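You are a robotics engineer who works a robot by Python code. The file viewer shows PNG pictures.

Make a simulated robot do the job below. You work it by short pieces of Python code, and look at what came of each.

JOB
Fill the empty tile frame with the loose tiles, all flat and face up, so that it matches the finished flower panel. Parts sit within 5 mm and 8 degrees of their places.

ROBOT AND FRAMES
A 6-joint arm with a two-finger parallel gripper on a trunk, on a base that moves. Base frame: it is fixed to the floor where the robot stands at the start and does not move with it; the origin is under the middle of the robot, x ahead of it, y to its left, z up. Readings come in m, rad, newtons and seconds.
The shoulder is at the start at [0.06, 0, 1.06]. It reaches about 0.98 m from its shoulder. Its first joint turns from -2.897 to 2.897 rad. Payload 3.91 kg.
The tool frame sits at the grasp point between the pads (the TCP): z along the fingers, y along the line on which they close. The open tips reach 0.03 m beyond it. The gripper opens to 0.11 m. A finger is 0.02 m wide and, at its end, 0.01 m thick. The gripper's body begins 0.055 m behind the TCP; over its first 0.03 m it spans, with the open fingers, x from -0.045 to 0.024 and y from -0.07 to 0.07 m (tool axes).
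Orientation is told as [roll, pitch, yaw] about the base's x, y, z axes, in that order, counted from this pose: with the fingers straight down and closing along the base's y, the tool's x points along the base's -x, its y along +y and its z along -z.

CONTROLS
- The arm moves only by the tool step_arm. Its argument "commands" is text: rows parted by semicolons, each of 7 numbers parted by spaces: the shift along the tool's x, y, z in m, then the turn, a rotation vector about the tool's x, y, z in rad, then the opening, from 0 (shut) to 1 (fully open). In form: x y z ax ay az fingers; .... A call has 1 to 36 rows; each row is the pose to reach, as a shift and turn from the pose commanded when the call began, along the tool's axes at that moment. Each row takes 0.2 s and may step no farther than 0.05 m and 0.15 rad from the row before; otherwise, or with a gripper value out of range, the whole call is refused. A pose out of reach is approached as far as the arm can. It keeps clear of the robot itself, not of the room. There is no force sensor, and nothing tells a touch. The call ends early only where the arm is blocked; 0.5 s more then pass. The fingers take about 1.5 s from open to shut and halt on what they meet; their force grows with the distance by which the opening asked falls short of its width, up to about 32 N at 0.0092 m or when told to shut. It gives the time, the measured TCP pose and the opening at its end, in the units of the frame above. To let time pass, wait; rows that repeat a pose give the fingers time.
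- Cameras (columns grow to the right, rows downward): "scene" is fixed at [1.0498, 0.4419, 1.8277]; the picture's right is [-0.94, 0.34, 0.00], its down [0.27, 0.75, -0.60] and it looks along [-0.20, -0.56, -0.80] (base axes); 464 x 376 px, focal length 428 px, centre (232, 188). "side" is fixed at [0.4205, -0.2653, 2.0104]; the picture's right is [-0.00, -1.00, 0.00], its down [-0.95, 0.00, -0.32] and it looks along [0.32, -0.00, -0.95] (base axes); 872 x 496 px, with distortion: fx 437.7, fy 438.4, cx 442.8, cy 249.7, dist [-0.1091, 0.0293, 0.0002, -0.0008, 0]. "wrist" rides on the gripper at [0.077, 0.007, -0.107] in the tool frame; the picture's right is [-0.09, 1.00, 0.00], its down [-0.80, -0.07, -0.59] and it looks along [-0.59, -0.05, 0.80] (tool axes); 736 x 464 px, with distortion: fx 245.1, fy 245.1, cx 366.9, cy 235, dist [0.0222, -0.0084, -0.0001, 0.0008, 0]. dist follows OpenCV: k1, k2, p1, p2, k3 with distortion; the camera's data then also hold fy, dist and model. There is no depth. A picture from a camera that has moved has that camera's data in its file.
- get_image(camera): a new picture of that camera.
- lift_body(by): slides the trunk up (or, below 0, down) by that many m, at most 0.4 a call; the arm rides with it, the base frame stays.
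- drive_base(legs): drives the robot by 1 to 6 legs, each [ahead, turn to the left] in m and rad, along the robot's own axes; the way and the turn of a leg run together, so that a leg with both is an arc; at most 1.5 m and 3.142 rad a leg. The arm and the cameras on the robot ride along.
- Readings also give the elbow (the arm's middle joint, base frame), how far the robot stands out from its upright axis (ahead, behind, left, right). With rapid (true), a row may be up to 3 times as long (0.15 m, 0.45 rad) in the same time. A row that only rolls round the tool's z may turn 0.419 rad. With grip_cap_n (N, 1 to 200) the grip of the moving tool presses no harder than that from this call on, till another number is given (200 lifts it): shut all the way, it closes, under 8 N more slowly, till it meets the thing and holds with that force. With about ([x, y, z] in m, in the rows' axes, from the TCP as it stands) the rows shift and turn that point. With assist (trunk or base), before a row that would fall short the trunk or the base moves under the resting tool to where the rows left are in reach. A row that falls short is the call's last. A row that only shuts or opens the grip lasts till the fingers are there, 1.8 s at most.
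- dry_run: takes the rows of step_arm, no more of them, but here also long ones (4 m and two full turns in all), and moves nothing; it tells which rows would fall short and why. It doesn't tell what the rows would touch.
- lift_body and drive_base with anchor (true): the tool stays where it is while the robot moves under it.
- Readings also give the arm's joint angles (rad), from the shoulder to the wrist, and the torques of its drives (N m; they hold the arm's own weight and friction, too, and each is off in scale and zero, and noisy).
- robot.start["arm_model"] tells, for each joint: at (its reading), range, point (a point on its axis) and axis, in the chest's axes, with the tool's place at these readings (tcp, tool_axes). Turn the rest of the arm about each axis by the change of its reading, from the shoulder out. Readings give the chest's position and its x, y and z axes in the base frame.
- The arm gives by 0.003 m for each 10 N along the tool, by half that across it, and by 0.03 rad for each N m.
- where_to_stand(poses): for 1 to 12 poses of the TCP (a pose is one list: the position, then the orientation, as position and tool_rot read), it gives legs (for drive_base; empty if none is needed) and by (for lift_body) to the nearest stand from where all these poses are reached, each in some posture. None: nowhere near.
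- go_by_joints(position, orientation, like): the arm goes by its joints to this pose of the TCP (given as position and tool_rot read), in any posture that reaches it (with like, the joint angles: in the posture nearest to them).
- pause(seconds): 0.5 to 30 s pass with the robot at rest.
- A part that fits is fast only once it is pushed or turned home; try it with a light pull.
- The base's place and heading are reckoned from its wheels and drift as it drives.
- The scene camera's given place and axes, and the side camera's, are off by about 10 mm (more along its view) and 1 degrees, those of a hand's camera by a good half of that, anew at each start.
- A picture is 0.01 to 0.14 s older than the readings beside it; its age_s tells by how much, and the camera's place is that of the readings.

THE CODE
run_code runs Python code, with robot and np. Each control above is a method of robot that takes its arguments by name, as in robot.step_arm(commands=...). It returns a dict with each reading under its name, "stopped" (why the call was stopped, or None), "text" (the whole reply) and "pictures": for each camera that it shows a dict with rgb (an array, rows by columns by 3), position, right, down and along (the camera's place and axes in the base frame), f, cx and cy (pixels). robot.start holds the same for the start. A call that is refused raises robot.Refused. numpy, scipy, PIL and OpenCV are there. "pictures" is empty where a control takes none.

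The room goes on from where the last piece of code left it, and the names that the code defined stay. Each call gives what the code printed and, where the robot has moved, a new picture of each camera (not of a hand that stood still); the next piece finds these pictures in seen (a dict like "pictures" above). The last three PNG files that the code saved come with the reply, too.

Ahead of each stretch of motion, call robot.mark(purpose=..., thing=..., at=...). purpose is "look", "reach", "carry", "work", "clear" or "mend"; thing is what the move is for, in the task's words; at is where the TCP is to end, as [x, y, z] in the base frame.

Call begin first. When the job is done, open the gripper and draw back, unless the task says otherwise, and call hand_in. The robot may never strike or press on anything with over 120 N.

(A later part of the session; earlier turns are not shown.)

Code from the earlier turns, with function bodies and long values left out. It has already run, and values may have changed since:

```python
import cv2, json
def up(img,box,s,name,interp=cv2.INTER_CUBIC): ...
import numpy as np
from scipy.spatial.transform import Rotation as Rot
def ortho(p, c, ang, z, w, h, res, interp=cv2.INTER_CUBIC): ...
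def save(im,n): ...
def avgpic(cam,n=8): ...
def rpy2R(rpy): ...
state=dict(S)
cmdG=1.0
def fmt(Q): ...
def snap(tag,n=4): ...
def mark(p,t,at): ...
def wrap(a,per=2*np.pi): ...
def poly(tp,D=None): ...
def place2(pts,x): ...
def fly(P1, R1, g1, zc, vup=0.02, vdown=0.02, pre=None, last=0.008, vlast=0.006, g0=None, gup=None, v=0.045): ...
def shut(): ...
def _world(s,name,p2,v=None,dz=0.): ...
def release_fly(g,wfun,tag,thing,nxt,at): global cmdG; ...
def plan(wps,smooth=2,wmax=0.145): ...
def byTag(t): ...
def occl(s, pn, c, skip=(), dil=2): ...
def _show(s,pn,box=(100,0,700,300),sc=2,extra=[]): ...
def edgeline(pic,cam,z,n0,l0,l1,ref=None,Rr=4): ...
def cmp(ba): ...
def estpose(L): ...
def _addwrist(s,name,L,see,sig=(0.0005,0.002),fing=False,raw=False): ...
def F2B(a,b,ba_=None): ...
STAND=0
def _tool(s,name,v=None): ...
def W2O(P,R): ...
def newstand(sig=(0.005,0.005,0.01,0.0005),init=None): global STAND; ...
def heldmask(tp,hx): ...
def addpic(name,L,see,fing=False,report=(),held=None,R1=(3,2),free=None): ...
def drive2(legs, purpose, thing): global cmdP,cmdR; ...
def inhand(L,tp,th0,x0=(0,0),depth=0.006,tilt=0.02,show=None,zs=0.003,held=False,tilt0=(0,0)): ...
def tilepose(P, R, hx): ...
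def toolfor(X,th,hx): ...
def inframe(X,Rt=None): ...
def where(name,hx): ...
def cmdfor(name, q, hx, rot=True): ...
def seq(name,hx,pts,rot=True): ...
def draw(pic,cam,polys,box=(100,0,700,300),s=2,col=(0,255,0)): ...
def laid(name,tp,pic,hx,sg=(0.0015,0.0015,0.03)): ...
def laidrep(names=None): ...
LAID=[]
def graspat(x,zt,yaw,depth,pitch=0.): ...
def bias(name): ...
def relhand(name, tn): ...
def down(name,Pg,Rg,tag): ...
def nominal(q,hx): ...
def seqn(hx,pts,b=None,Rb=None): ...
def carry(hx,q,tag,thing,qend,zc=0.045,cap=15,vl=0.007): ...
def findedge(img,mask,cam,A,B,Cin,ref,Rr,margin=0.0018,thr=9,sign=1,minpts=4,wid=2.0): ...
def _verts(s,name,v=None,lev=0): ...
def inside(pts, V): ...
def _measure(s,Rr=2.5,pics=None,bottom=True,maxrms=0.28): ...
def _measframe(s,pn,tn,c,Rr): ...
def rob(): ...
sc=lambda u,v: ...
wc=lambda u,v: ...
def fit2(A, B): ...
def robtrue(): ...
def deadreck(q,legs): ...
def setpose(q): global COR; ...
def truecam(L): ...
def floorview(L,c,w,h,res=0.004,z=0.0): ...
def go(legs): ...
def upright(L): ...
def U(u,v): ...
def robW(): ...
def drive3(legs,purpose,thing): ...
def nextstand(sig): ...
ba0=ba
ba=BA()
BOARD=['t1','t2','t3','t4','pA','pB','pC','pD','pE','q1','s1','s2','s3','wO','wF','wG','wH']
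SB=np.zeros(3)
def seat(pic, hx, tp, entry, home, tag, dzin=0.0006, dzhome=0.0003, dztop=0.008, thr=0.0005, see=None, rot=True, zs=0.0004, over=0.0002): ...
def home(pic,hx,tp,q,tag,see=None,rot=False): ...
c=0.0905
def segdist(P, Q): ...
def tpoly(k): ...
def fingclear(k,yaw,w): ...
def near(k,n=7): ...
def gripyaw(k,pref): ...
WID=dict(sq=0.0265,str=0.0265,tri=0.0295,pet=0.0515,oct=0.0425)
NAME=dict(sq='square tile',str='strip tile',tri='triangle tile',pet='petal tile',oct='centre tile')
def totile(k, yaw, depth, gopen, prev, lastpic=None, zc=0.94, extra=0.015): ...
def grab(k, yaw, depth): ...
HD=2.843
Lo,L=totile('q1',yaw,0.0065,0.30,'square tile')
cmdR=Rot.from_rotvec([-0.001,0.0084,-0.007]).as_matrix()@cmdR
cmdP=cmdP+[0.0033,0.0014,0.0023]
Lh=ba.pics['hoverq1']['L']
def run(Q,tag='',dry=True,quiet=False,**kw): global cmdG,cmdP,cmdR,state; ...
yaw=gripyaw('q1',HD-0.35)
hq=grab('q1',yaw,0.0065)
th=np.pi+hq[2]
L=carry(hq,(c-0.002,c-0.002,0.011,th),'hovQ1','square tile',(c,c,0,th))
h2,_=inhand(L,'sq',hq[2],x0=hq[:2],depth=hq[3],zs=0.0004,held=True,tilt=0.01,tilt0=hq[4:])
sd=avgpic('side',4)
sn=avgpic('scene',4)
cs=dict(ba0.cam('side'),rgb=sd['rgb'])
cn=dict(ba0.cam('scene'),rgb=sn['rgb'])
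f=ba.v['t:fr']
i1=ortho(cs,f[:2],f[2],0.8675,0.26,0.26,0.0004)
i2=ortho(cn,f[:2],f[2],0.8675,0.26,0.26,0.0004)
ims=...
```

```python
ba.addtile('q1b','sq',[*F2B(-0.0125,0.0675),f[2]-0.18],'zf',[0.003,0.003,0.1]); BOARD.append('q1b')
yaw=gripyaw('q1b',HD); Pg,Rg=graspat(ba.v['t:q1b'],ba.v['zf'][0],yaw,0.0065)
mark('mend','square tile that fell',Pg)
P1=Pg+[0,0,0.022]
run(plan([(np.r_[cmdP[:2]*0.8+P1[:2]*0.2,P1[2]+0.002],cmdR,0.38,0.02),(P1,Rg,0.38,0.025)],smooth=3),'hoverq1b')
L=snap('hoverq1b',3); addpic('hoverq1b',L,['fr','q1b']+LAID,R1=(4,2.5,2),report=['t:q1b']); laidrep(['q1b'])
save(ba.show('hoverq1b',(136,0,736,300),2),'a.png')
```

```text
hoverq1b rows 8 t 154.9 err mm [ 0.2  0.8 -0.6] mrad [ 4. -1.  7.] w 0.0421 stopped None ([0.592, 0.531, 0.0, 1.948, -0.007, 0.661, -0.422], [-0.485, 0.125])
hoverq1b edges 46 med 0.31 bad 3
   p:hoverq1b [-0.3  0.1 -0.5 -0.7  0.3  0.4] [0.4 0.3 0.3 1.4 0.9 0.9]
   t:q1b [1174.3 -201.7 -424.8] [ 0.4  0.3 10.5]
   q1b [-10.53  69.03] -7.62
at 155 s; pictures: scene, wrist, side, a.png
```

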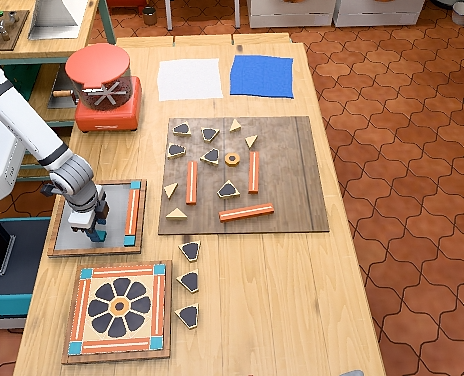

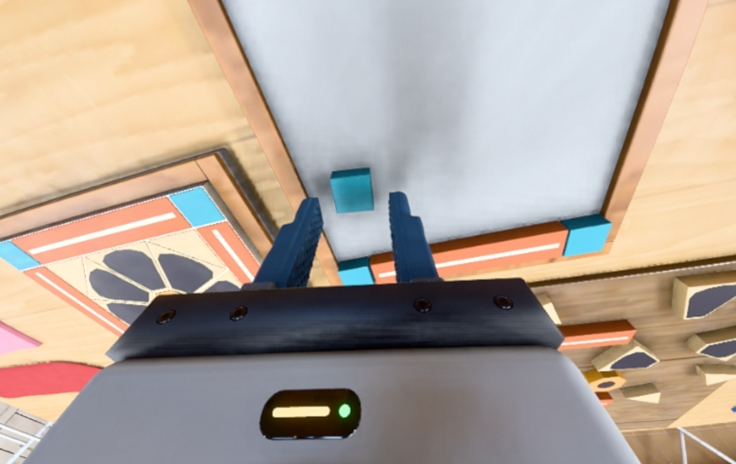

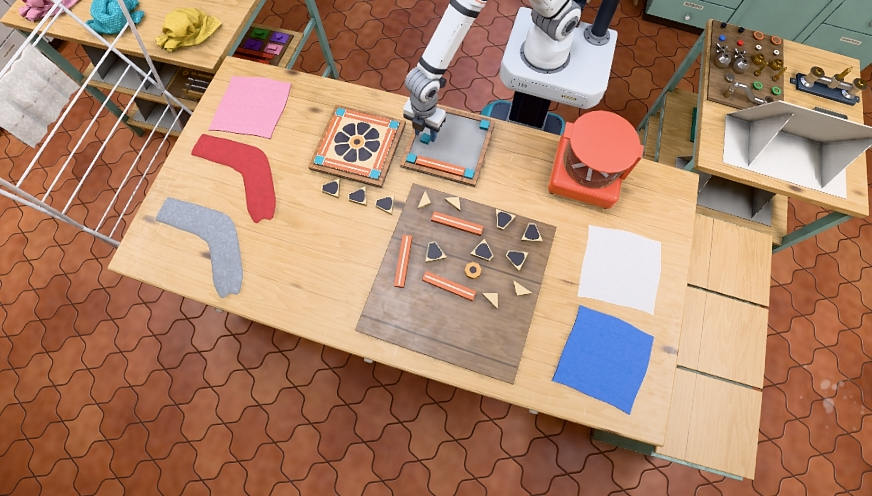

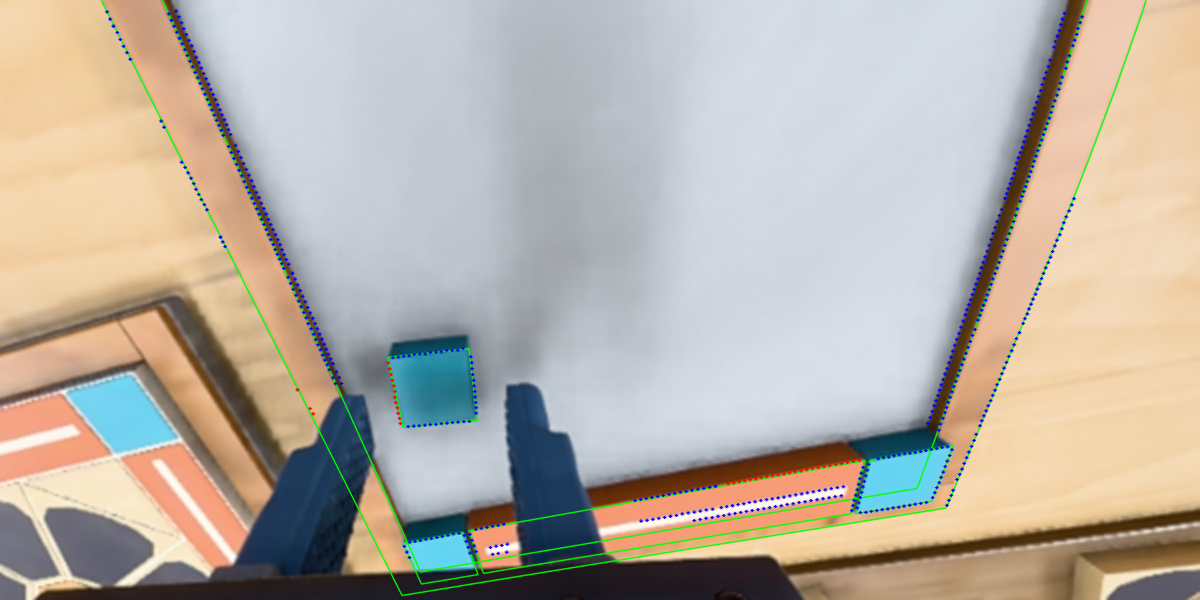

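```python
def close(tp,hx,cap=18):
    r=run(shut(),'shut',dry=False,quiet=True,grip_cap_n=cap)
    if abs(r['width']-WID[tp])>0.003:
        print('width',r['width'],'- waiting'); r=run(shut(),'shut',dry=False,quiet=True,grip_cap_n=cap)
        if abs(r['width']-WID[tp])>0.003: raise RuntimeError('bad grip')
    L=snap('shut',3); h2,b=inhand(L,tp,hx[2],x0=hx[:2],depth=hx[3],zs=0.0004,held=True,tilt=0.01,tilt0=hx[4:])
    if not len(b.obs) or np.median(np.abs(b.r))>2.5: raise RuntimeError('tile not as expected')
    return h2
def carry(hx,q,tag,thing,qend,zc=0.045,vl=0.007,purpose='carry',v=0.04):
    P1,R1=nominal(q,hx); P1=P1-SB
    mark(purpose,thing,nominal(qend,hx)[0]); zc=P1[2]-q[2]+zc
    P0=cmdP.copy(); d=np.linalg.norm(P1[:2]-P0[:2]); u=(P1[:2]-P0[:2])/d; k=min(0.03,d/4); rv=Rot.from_matrix(R1@cmdR.T).as_rotvec()
    Ri=lambda f:Rot.from_rotvec(rv*f).as_matrix()@cmdR
    w=[([P0[0],P0[1],P0[2]+0.022],cmdR,0,0.016),([*(P0[:2]+u*k),zc],Ri(0.5*k/d),0,0.03),([*(P1[:2]-u*k),zc],Ri(1-0.5*k/d),0,v),(P1+[0,0,0.012],R1,0,0.02),(P1,R1,0,vl)]
    r=run(plan(w,smooth=3),tag)
    if r['width']<0.015: raise RuntimeError('lost the tile')
    return snap(tag)
yaw=gripyaw('q1b',HD)
hq=grab('q1b',yaw,0.0063); hq=close('sq',hq); hq[4:]=0; hq[2]=np.pi/2
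th=np.pi+hq[2]
mark('mend','square tile that fell',nominal((c,c,0,th),hq)[0])
r=run(plan(seqn(hq,[((0.0,0.071,0.004,th-0.11),0.01),((c-0.012,c-0.005,0.004,th),0.025),((c-0.003,c-0.0025,0.001,th),0.005)],b=np.zeros(3)),smooth=3),'seatQ1')
L=snap('seatQ1',3); h2,_=inhand(L,'sq',hq[2],x0=hq[:2],depth=hq[3],zs=0.0004,held=True,tilt=0.01)
addpic('seatQ1',L,['fr']+LAID,held=('sq',hq),R1=(2.5,2)); where('seatQ1',hq)
home('seatQ1',hq,'sq',(c+0.0003,c+0.0003,0.0003,th),'Q1')
save(ba.show('homeQ1',(250,130,500,300),4),'a.png')
```

```text
downq1b rows 4 t 155.9 err mm [-0.4 -0.6 -0.3] mrad [-2.  1.  2.] w 0.0421 stopped None 
downq1b edges 7 med 0.33 bad 0
   p:downq1b [ 0.3 -0.2 -0.4 -0.4 -0.3 -0.5] [0.3 0.3 0.4 1.9 1.4 1.3]
  before closing mm [ 1.01 -0.74  6.99] deg [89.44 -0.08 -0.07]
shut rows 1 t 157.4 err mm [ 0.2 -2.4 -0.3] mrad [-3.  3.  2.] w 0.0261 stopped None 
inhand sq xy mm [ 0.35 -0.  ] th 90.1 depth 6.88 tilt [-0.  -0.2] sd [0.22 0.3  0.37] edges 3 res 0.33
seatQ1 rows 10 t 159.8 err mm [-0.5  0.2 -0.8] mrad [-2. -1. -3.] w 0.0261 stopped None ([0.768, 0.466, 0.0, 2.157, 0.0, 0.522, -0.777], [-0.485, 0.125])
inhand sq xy mm [ 0.34 -0.  ] th 90.17 depth 6.88 tilt [-0.  -0.3] sd [0.22 0.3  0.36] edges 3 res 0.24
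seatQ1 edges 28 med 0.47 bad 2
   p:seatQ1 [ 0.2 -0.6  0.6 -0.8  0.7  2.2] [0.2 0.2 0.3 1.5 0.8 0.9]
  tile in frame mm [87.26 88.46  1.03] deg -90.01 lean [-0.08  0.1 ]
homeQ1 rows 4 t 160.8 err mm [ 0.6 -0.2  0.6] mrad [-3. -0. -3.] w 0.0261 stopped None 
homeQ1 edges 27 med 0.33 bad 2
   p:homeQ1 [ 0.1  0.3  0.2  1.9 -0.4  2.4] [0.3 0.3 0.3 1.5 0.8 0.9]
  tile in frame mm [90.69 90.27  0.89] deg -89.97 lean [-0.04  0.15]
at 161 s; pictures: scene, wrist, side, a.png
```

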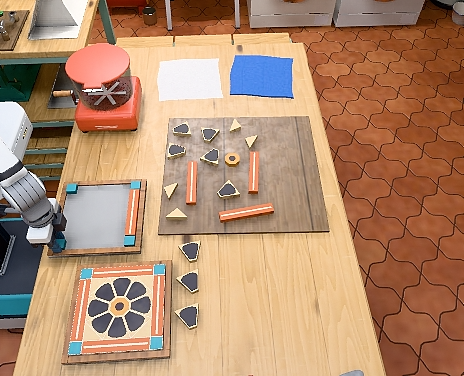

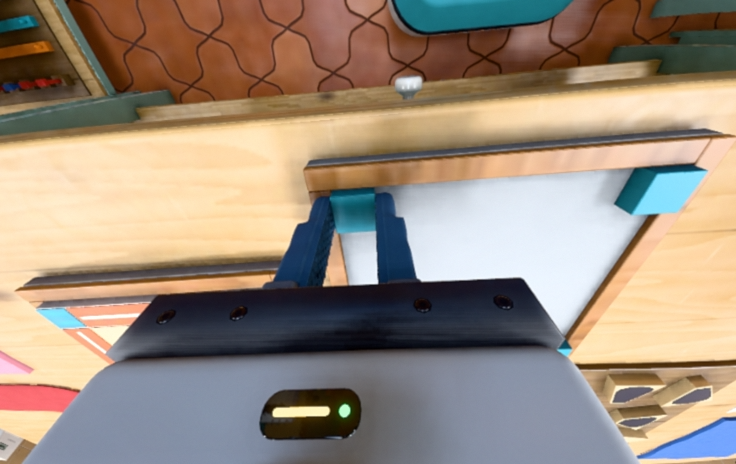

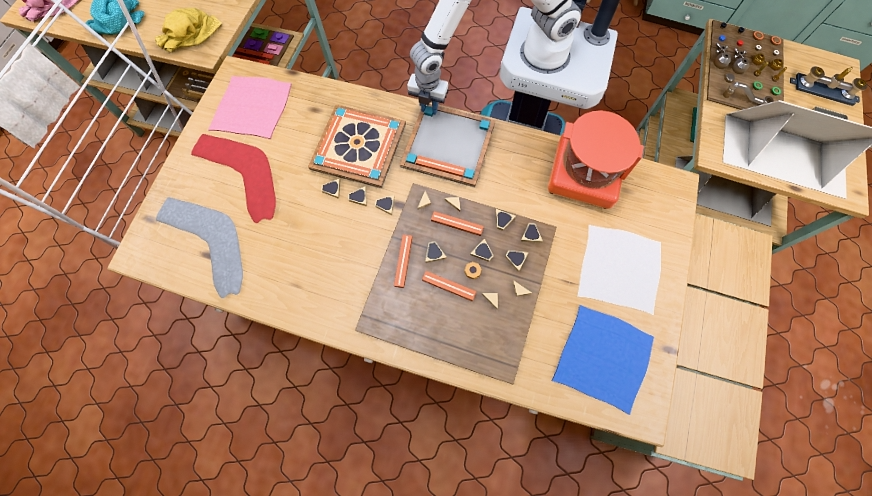

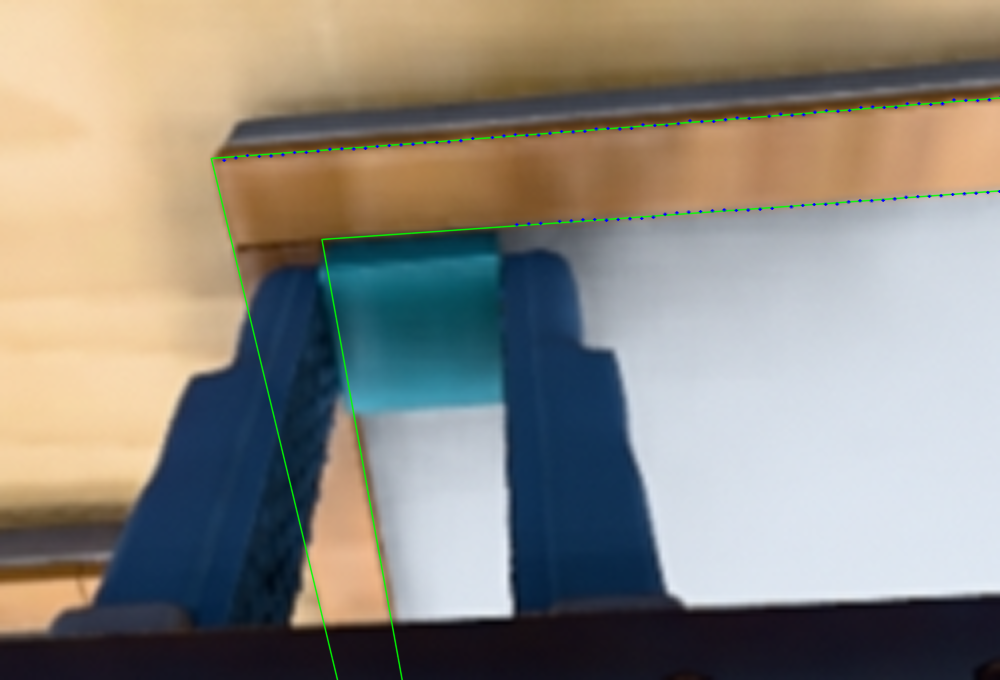

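```python
laid('Q1','sq','homeQ1',hq)
yaw=gripyaw('s1',HD+1.5); print(np.degrees(yaw))
Lo,L=totile('s1',yaw,0.0063,0.30,'square tile')
addpic('openQ1',Lo,['fr']+LAID,R1=(2.5,2)); addpic('hovers1',L,near('s1')+['fr']+LAID,fing=True,report=['o3','he']); laidrep()
yaw=gripyaw('s1',yaw); hs=grab('s1',yaw,0.0063); hs=close('str',hs)
th=wrap(yaw+hs[2]-ba.v['t:fr'][2]); th=np.round(th/np.pi)*np.pi; print(th)
def fq(n): x=ba.v['t:'+n]; return np.r_[inframe(np.r_[x[:2],0])[:2],wrap(x[2]-ba.v['t:fr'][2])]
bm=(fq('Q1')[1]+fq('Q4')[1])/2
L=carry(hs,(c-0.002,bm,0.019,th),'hovS1','strip tile',(c,bm,0,th))
h2,_=inhand(L,'str',hs[2],x0=hs[:2],depth=hs[3],zs=0.0004,held=True,tilt=0.015,tilt0=hs[4:])
addpic('hovS1',L,['fr']+LAID,held=('str',h2),R1=(3,2),report=['zf','fd']); where('hovS1',h2); print(bias('hovS1')[0]); laidrep()
save(ba.show('hovS1',(100,0,700,300),2),'a.png')
```

```text
251.90913052496506
finger room [(np.float64(51.8), 'pE'), (np.float64(8.1), 't2')]
hovers1 rows 18 t 165.7 err mm [-0.1 -1.2 -0.4] mrad [ 1. -3.  2.] w 0.0418 stopped None ([0.161, 0.857, 0.0, 1.323, -0.002, 0.962, -1.721], [-0.485, 0.125])
openQ1 edges 29 med 0.4 bad 2
   p:openQ1 [-0.3  0.4 -0.4  1.6  0.3  1.6] [0.2 0.3 0.3 1.4 0.8 0.9]
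hovers1 edges 56 med 0.37 bad 3
   p:hovers1 [ 0.1  0.9 -0.4 -1.5  1.2  1.2] [0.3 0.3 0.2 1.1 1.1 0.8]
   o3 [-243.2  -39.1  123.1   -0.2] [0.5 0.3 1.4 0.4]
   he [ 0.6  8.3  1.1  8.   4.5 -8.5] [0.2 0.1 0.3 0.5 0.5 0.6]
   Q3 [-90.31 -90.06] 0.18
   Q2 [-89.88  89.09] -0.02
   S4 [-89.63  -1.03] -179.97
   Q4 [ 90.1  -90.02] 179.95
   Q1 [90.18 90.27] -89.61
downs1 rows 4 t 166.7 err mm [-0.4 -0.3 -0.4] mrad [-1. -2.  3.] w 0.0418 stopped None 
downs1 edges 33 med 0.34 bad 1
   p:downs1 [ 0.3  0.6 -0.2 -1.  -0.8  0.6] [0.2 0.3 0.2 1.6 1.3 0.9]
  before closing mm [ 0.59 -0.02  6.5 ] deg [89.81 -0.11  0.  ]
shut rows 1 t 168.4 err mm [-0.4 -0.2 -0.6] mrad [-1. -3.  3.] w 0.0262 stopped None 
inhand str xy mm [0.74 0.09] th 89.98 depth 6.23 tilt [ 0.1 -0.1] sd [0.06 0.05 0.32] edges 13 res 0.4
-0.0
hovS1 rows 17 t 172.0 err mm [ 0.8  0.2 -0.6] mrad [-4. -4. -6.] w 0.0262 stopped None ([0.6, 0.333, 0.0, 2.325, -0.003, 0.487, -2.175], [-0.485, 0.125])
inhand str xy mm [0.66 0.07] th 89.87 depth 6.59 tilt [0.  0.6] sd [0.08 0.05 0.33] edges 13 res 0.47
hovS1 edges 21 med 0.9 bad 6
   p:hovS1 [-0.5  0.   0.8 -0.5 -2.5  1.4] [0.3 0.3 0.3 1.4 1.5 1.1]
   zf [868.] [0.3]
   fd [103.8 117.7   4.9   0. ] [   0.1    0.1    0.  1000. ]
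  tile in frame mm [88.69  0.47 19.24] deg -0.35 lean [-0.5  -0.53]
[ 0.0002  0.0002 -0.0001]
   Q3 [-90.28 -90.05] 0.17
   Q2 [-89.71  89.05] 0.25
   S4 [-89.61  -1.03] -179.86
   Q4 [ 90.1 -90. ] 179.94
   Q1 [90.31 90.42] -89.94
at 172 s; pictures: scene, wrist, side, a.png
```

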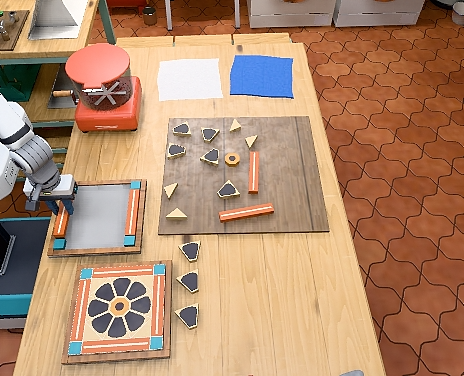

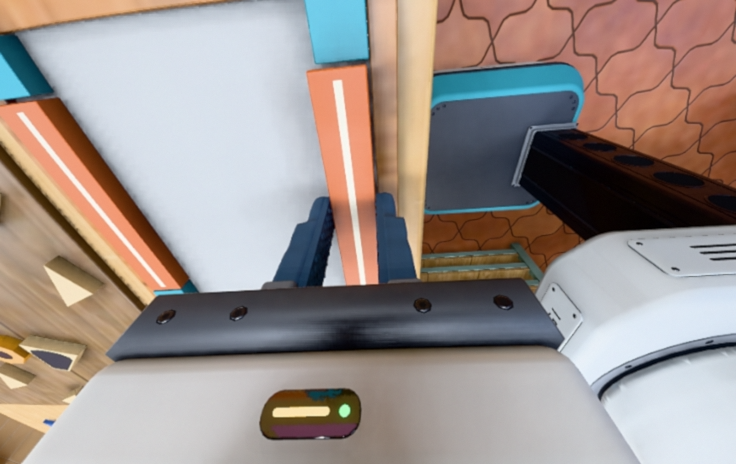

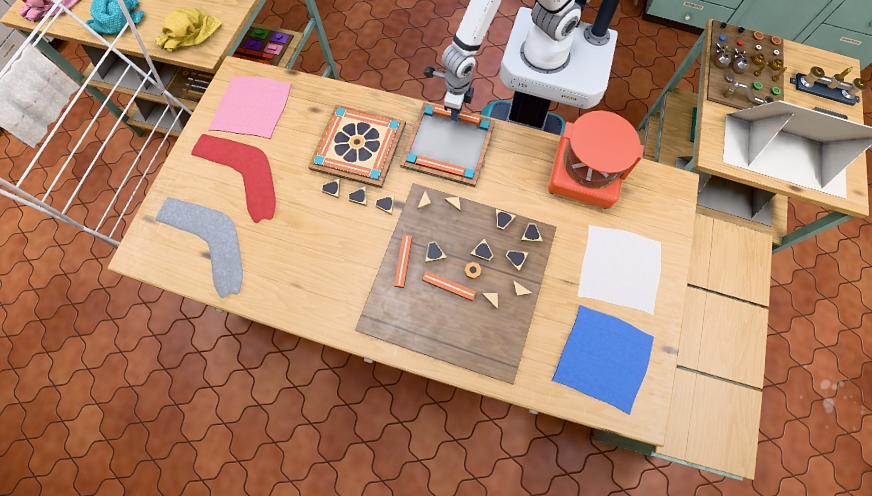

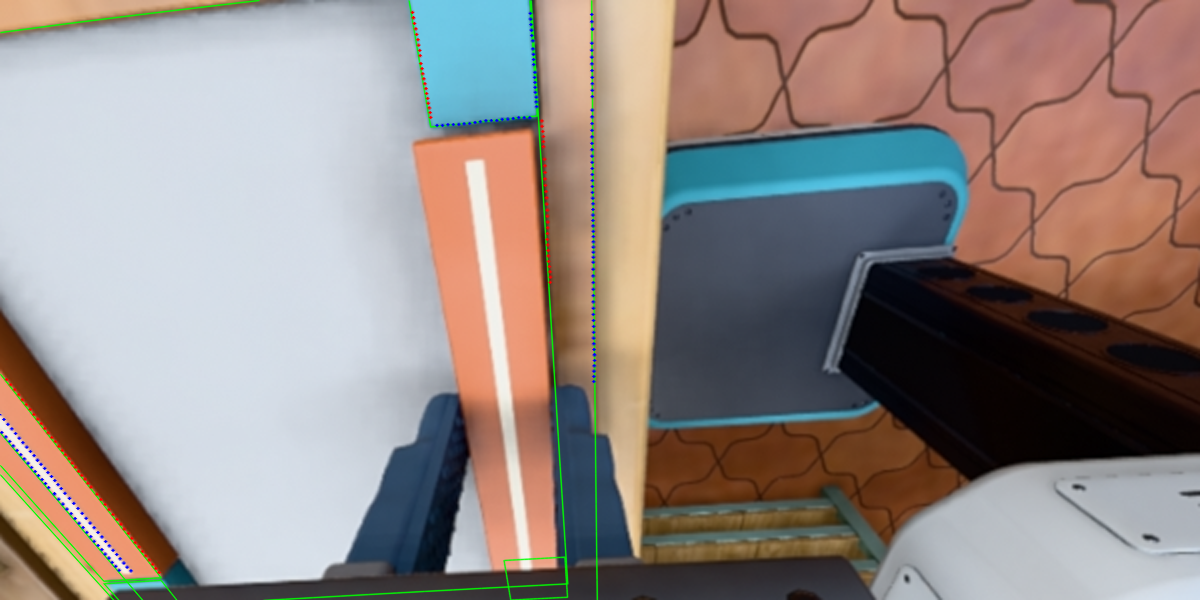

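```python
def seatstrip(pic,hs,entry,homeq,tag):
    mid=(entry[0],entry[1],0.0145,entry[2])
    run(plan(seq(pic,hs,[(mid,0.005),((entry[0],entry[1],0.002,entry[2]),0.004),((homeq[0],homeq[1],0.0002,entry[2]),0.002)])),'seat'+tag,quiet=True)
    L=snap('seat'+tag,3); h2,_=inhand(L,'str',hs[2],x0=hs[:2],depth=hs[3],zs=0.0004,held=True,tilt=0.015,tilt0=hs[4:])
    addpic('seat'+tag,L,['fr']+LAID,held=('str',h2),R1=(2.5,2)); q=where('seat'+tag,h2); return h2,q
hs=h2.copy(); hs[4]=0; hs[5]*=0.5; hs[3]=0.0064
bm=(fq('Q1')[1]+fq('Q4')[1])/2
h2,q=seatstrip('hovS1',hs,(c-0.002,bm,0),(c+0.0001,bm),'S1')
save(ba.show('seatS1',(200,0,536,300),3),'a.png')
```

```text
seatS1 rows 8 t 173.9 err mm [-1.4  1.6 -0.1] mrad [ 3. -2. -3.] w 0.0262 stopped None 
inhand str xy mm [0.58 0.08] th 89.86 depth 6.31 tilt [0.  1.2] sd [0.07 0.05 0.32] edges 13 res 0.4
seatS1 edges 23 med 3.1 bad 13
   p:seatS1 [ 0.7 -0.4  0.7  0.2 -3.8  0.4] [0.2 0.2 0.3 1.3 1.3 1.1]
  tile in frame mm [89.    0.06  0.43] deg 0.07 lean [-0.25 -1.3 ]
at 174 s; pictures: scene, wrist, side, a.png
```

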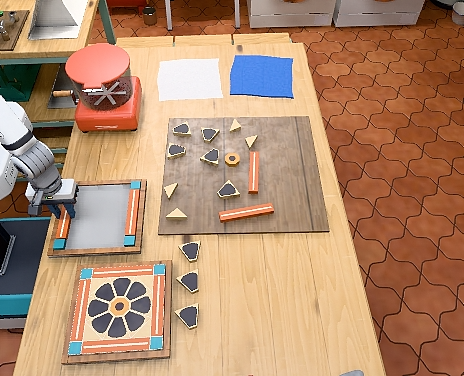

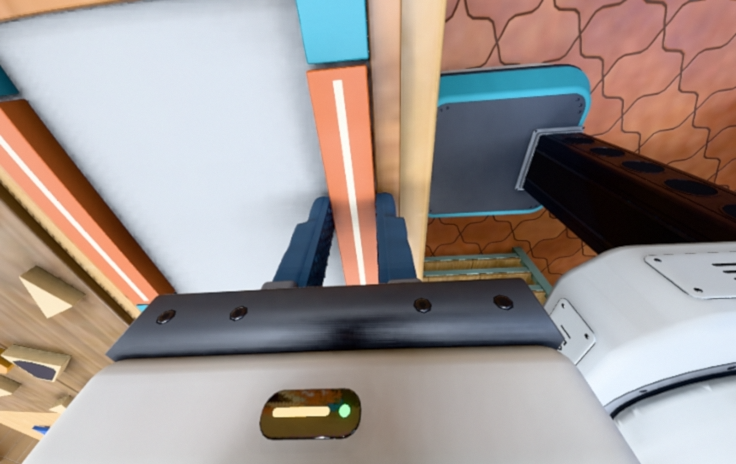

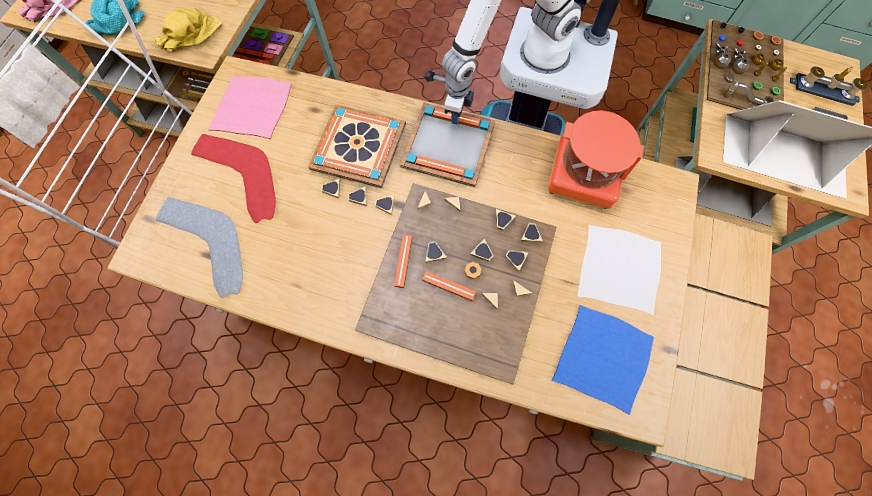

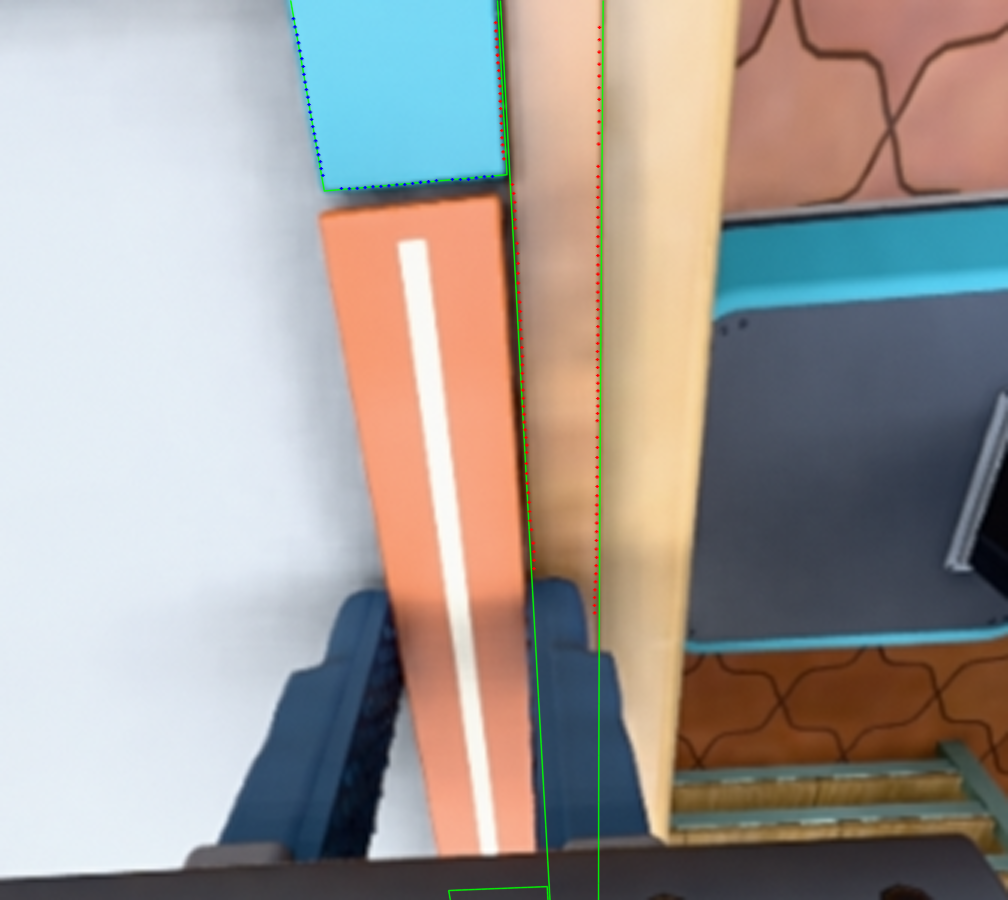

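```python
home('seatS1',h2*[1,1,1,1,0,0],'str',(c+0.0,bm,0.0003,0),'S1')
laid('S1','str','homeS1',h2)
k='s2'; yaw=gripyaw(k,HD); print(np.degrees(yaw),fingclear(k,yaw,0.0415))
Pg,Rg=graspat(ba.v['t:'+k],ba.v['zb'][0],yaw,0.0063)
hdo=state['robot x, y, heading'][2]; fw=np.array([np.cos(hdo),np.sin(hdo),0]); print(hdo,robW())
P1=Pg+[0,0,0.03]-0.07*fw
Lo=release_fly(0.30,lambda:fly(P1,Rg,0.38,0.935,g0=0.38),'pre s2','strip tile','strip tile',Pg)
addpic('openS1',Lo,['fr']+LAID,R1=(2.5,2)); laidrep()
L=snap('pres2',3); addpic('pres2',L,near('q1',9)+['fr']+LAID,fing=True)
drive3([[0.07,0]],'reach','strip tile'); nextstand((0.004,0.004,0.01,0.0005))
L=snap('hovers2',3); addpic('hovers2',L,near('s2',8),R1=(5,3,2),fing=True,report=['o4']); print(robW(),bias('hovers2'))
save(ba.show('hovers2',(0,0,736,320),2),'a.png')
```

```text
homeS1 rows 2 t 174.7 err mm [-0.7  0.1  0.5] mrad [ 4.  2. -4.] w 0.0262 stopped None 
homeS1 edges 19 med 1.12 bad 5
   p:homeS1 [-0.2  0.6  0.9  0.7 -3.   0.2] [0.2 0.2 0.3 1.2 1.3 1. ]
  tile in frame mm [90.65  0.64  0.67] deg -0.09 lean [ 0.31 -0.17]
172.22614451481704 [(np.float64(81.6), 'pE'), (np.float64(29.1), 'pE')]
2.716 [ 1.6468 -0.1272  3.1375]
pre s2 rows 14 t 178.7 err mm [-0.7  0.5  2.2] mrad [-6. -3. -1.] w 0.0414 stopped None ([0.29, 1.208, 0.0, 0.586, 0.0, 1.353, -0.457], [-0.485, 0.125])
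openS1 edges 33 med 0.69 bad 4
   p:openS1 [ 0.2  0.8  0.8 -0.2 -3.3  0.7] [0.2 0.2 0.2 1.2 1.1 0.9]
   Q3 [-90.19 -90.05] 0.17
   Q2 [-89.53  89.02] 0.25
   S4 [-89.46  -1.04] -179.89
   Q4 [ 90.06 -90.02] 179.92
   Q1 [90.41 90.16] -90.09
   S1 [90.53  0.68] 0.11
pres2 edges 58 med 0.37 bad 0
   p:pres2 [ 0.8 -0.  -0.9  1.7 -0.8 -1.2] [0.2 0.2 0.2 1.2 1.4 0.9]
stopped None t 180.1 robot [ 1.5749 -0.1245  3.1349] cmd [ 1.0714 -0.0621  0.9143] [0.0005 0.0004 2.8838] read [1.0707, -0.0616, 0.9162] [0.003, 0.003, 2.883]
hovers2 edges 60 med 0.37 bad 0
   p:hovers2 [ 0.  -0.  -0.   2.2 -1.6 -0. ] [0.5 0.5 0.4 1.  1.2 2. ]
   o4 [-286.5  -81.7  122.9   -0.4] [0.6 0.6 2.4 0.4]
[ 1.576  -0.1258  3.1343] (array([-0.0003,  0.0006,  0.0013]), array([[ 1.    ,  0.0007, -0.0036],
       [-0.0007,  1.    ,  0.0007],
       [ 0.0036, -0.0007,  1.    ]]))
at 180 s; pictures: scene, wrist, side, a.png
```

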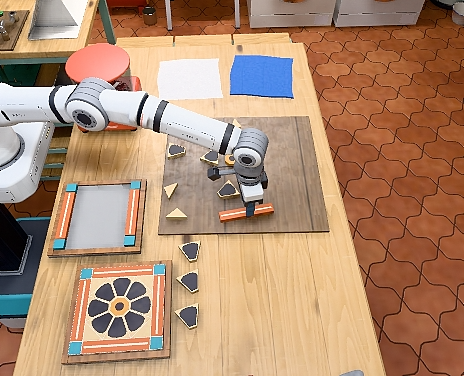

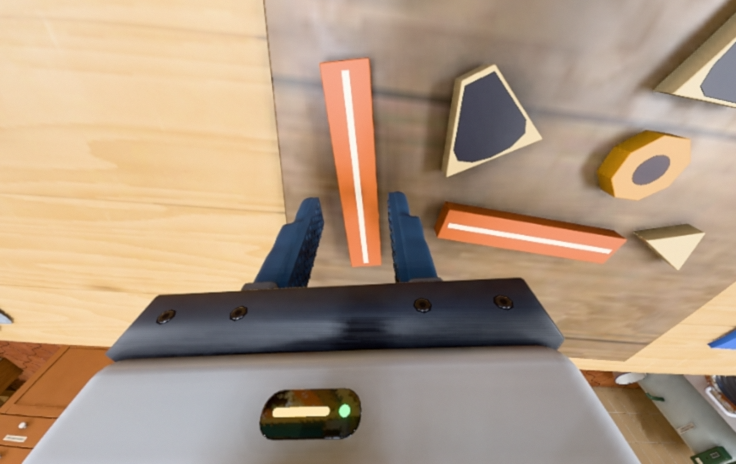

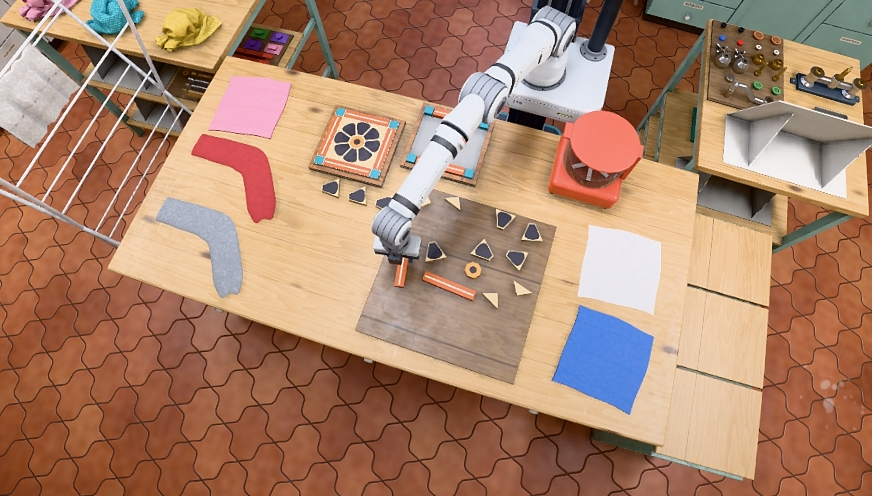

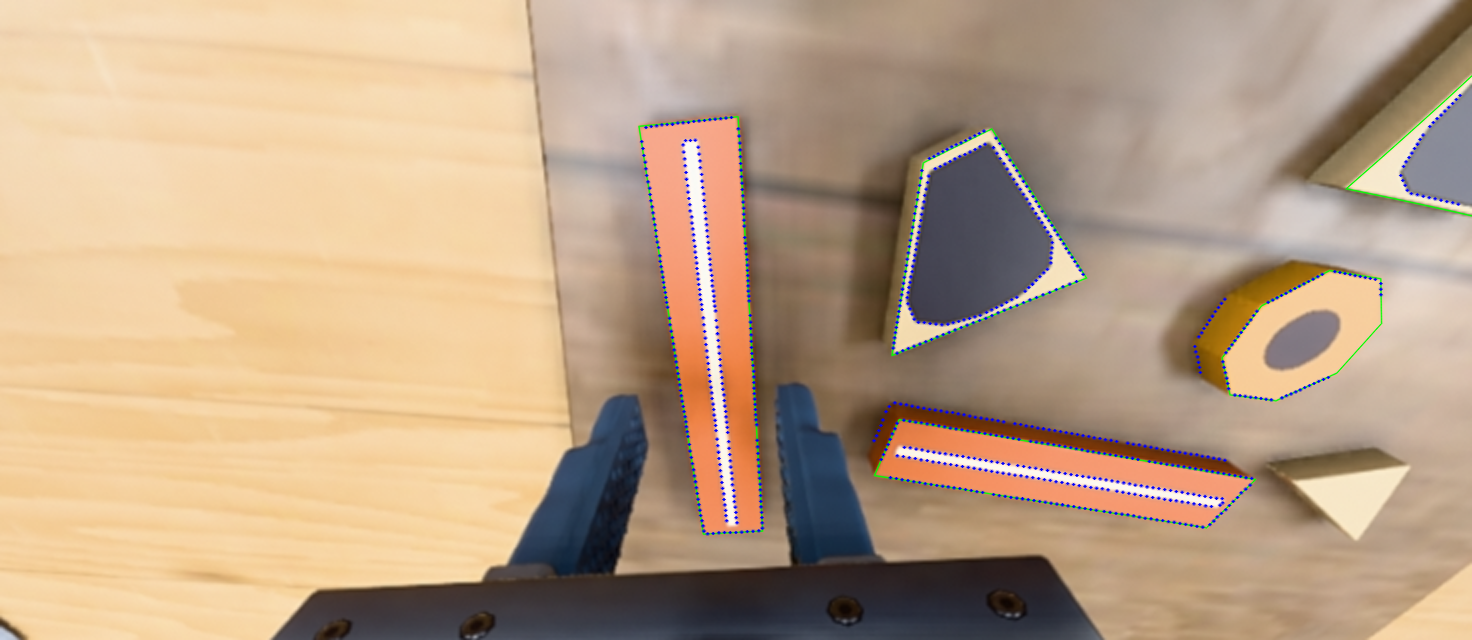

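```python
def prune(keep=14):
    # keep the adjustment small: old pictures stay only if they were taken over the frame lately
    names=list(ba.pics)
    for n in names[:-keep]:
        ba.obs=[o for o in ba.obs if o[0]!=n]; ba.fobs=[o for o in ba.fobs if o[0]!=n]; del ba.pics[n]
        for d in(ba.v,ba.m,ba.sg): del d['p:'+n]
    for k in ba.v:
        if not k.startswith('p:'): ba.m[k]=ba.v[k].copy()
    for k in ('o%d'%STAND,): ba.sg[k]=np.minimum(ba.sg[k],[0.001,0.001,0.003,0.0005])
    for k in LAID: ba.sg['t:'+k]=np.array([0.0007,0.0007,0.012])
k='s2'; yaw=gripyaw(k,HD); hs=grab(k,yaw,0.0063); hs=close('str',hs)
th=np.pi+np.pi/2
am=(fq('Q1')[0]+fq('Q2')[0])/2
L=carry(hs,(am,c-0.002,0.019,th),'hovS2','strip tile',(am,c,0,th))
h2,_=inhand(L,'str',hs[2],x0=hs[:2],depth=hs[3],zs=0.0004,held=True,tilt=0.015,tilt0=hs[4:])
addpic('hovS2',L,['fr']+LAID,held=('str',h2),R1=(3,2),report=['o4','zf','fd']); where('hovS2',h2); print(bias('hovS2')[0]); laidrep()
save(ba.show('hovS2',(100,0,700,300),2),'a.png')
```

```text
downs2 rows 5 t 181.5 err mm [ 1.4 -1.8  1.8] mrad [0. 0. 0.] w 0.0414 stopped None 
downs2 edges 56 med 0.51 bad 0
   p:downs2 [-0.   0.6 -0.1  0.  -1.6 -0. ] [0.4 0.4 0.3 1.  1.1 1.4]
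  before closing mm [ 1.82 -0.26  6.  ] deg [89.97 -0.03 -0.17]
shut rows 1 t 182.7 err mm [ 0.9 -1.2  1.7] mrad [-1. -2.  0.] w 0.0265 stopped None 
inhand str xy mm [2.2  0.19] th 89.91 depth 5.89 tilt [ 0.  -0.1] sd [0.06 0.05 0.31] edges 13 res 0.46
hovS2 rows 18 t 186.5 err mm [-0.  -1.   2.3] mrad [-5. -2.  5.] w 0.0264 stopped None ([0.744, 0.438, 0.0, 2.121, -0.002, 0.59, -0.759], [-0.485, 0.125])
inhand str xy mm [2.22 0.14] th 89.98 depth 5.5 tilt [ 0.1 -0.4] sd [0.06 0.06 0.34] edges 12 res 0.49
hovS2 edges 35 med 0.42 bad 1
   p:hovS2 [ 0.4  0.2  0.2  3.6 -0.4 -0.7] [0.3 0.4 0.3 1.2 0.7 1.2]
   o4 [-286.5  -81.1  123.9   -0.4] [0.4 0.4 1.4 0.3]
   zf [867.7] [0.3]
   fd [103.7 117.7   4.9   0. ] [   0.1    0.1    0.  1000. ]
  tile in frame mm [ 1.53 88.59 20.91] deg -89.64 lean [0.18 0.05]
[ 0.0007 -0.0007  0.002 ]
   Q3 [-90.06 -90.04] 0.09
   Q2 [-89.48  89.02] 0.23
   S4 [-89.4   -1.02] -179.89
   Q4 [ 90.01 -89.99] 179.9
   Q1 [90.36 90.17] -89.92
   S1 [90.48  0.78] 0.09
at 187 s; pictures: scene, wrist, side, a.png
```

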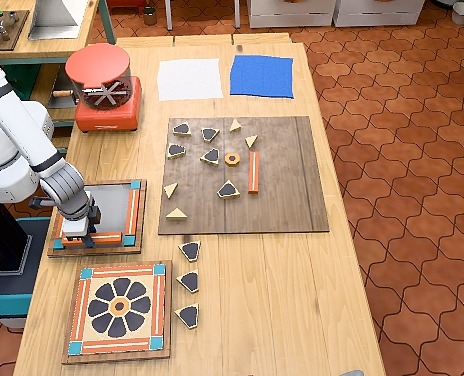

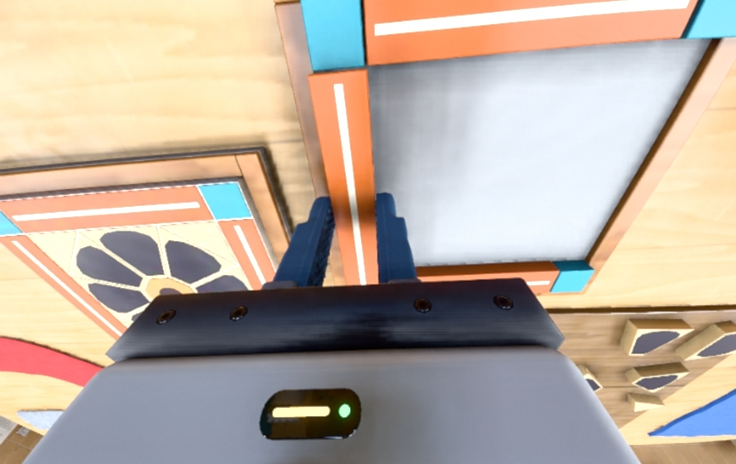

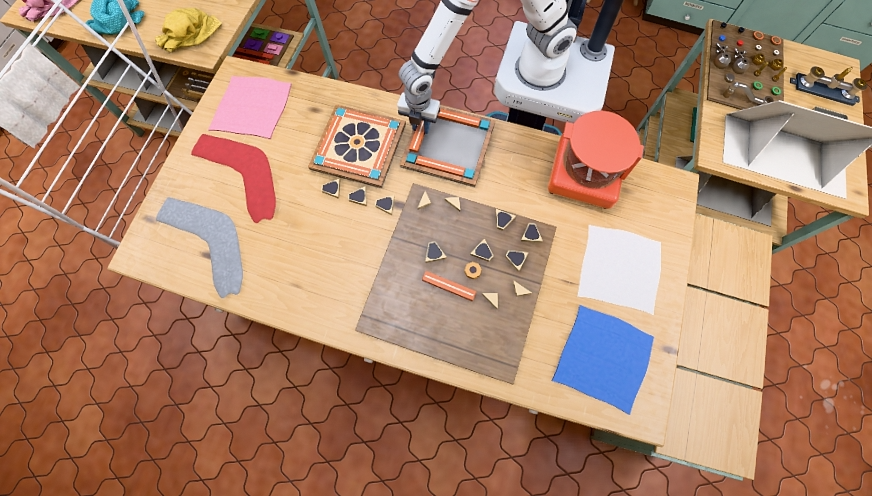

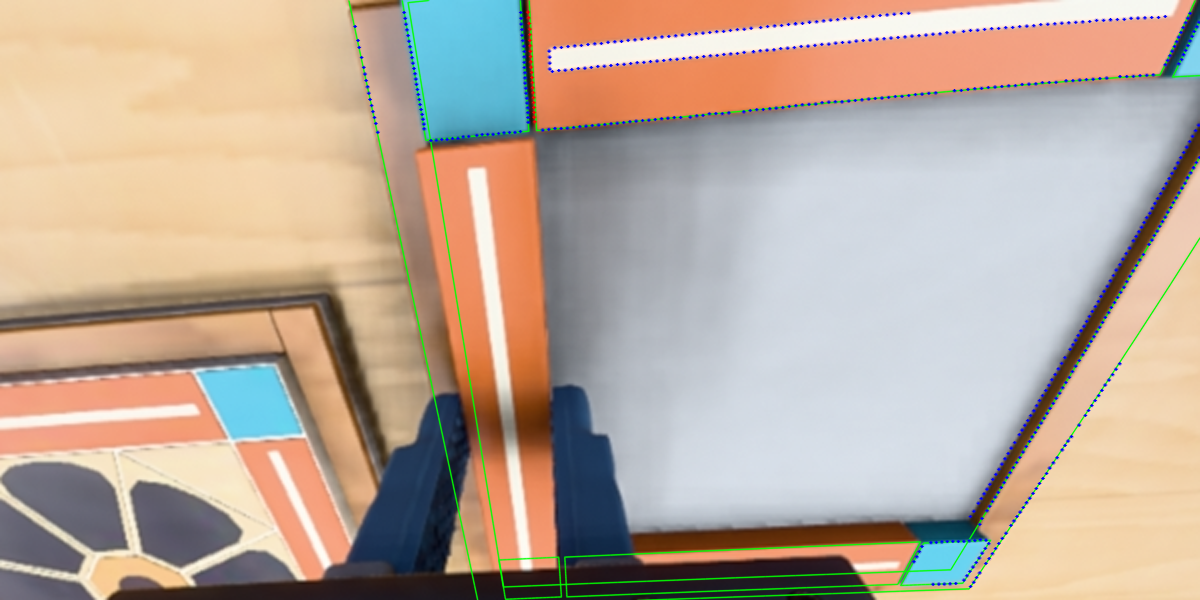

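```python
hs=h2.copy(); hs[4]=0; hs[5]*=0.5; hs[3]=0.0058
am=(fq('Q1')[0]+fq('Q2')[0])/2
h2,q=seatstrip('hovS2',hs,(am,c-0.002,th),(am,c+0.0004),'S2')
save(ba.show('seatS2',(200,0,536,300),3),'a.png')
```

```text
seatS2 rows 8 t 188.2 err mm [-0.5 -0.5  1.6] mrad [-5.  1.  3.] w 0.0264 stopped None 
inhand str xy mm [2.24 0.13] th 89.99 depth 5.4 tilt [ 0.1 -0.5] sd [0.06 0.06 0.34] edges 12 res 0.34
seatS2 edges 30 med 0.28 bad 0
   p:seatS2 [ 0.6  0.1  0.6  2.4  0.2 -0.8] [0.3 0.3 0.3 1.1 0.7 1. ]
  tile in frame mm [-0.26 90.86  0.35] deg -90.09 lean [0.37 0.1 ]
at 188 s; pictures: scene, wrist, side, a.png
```

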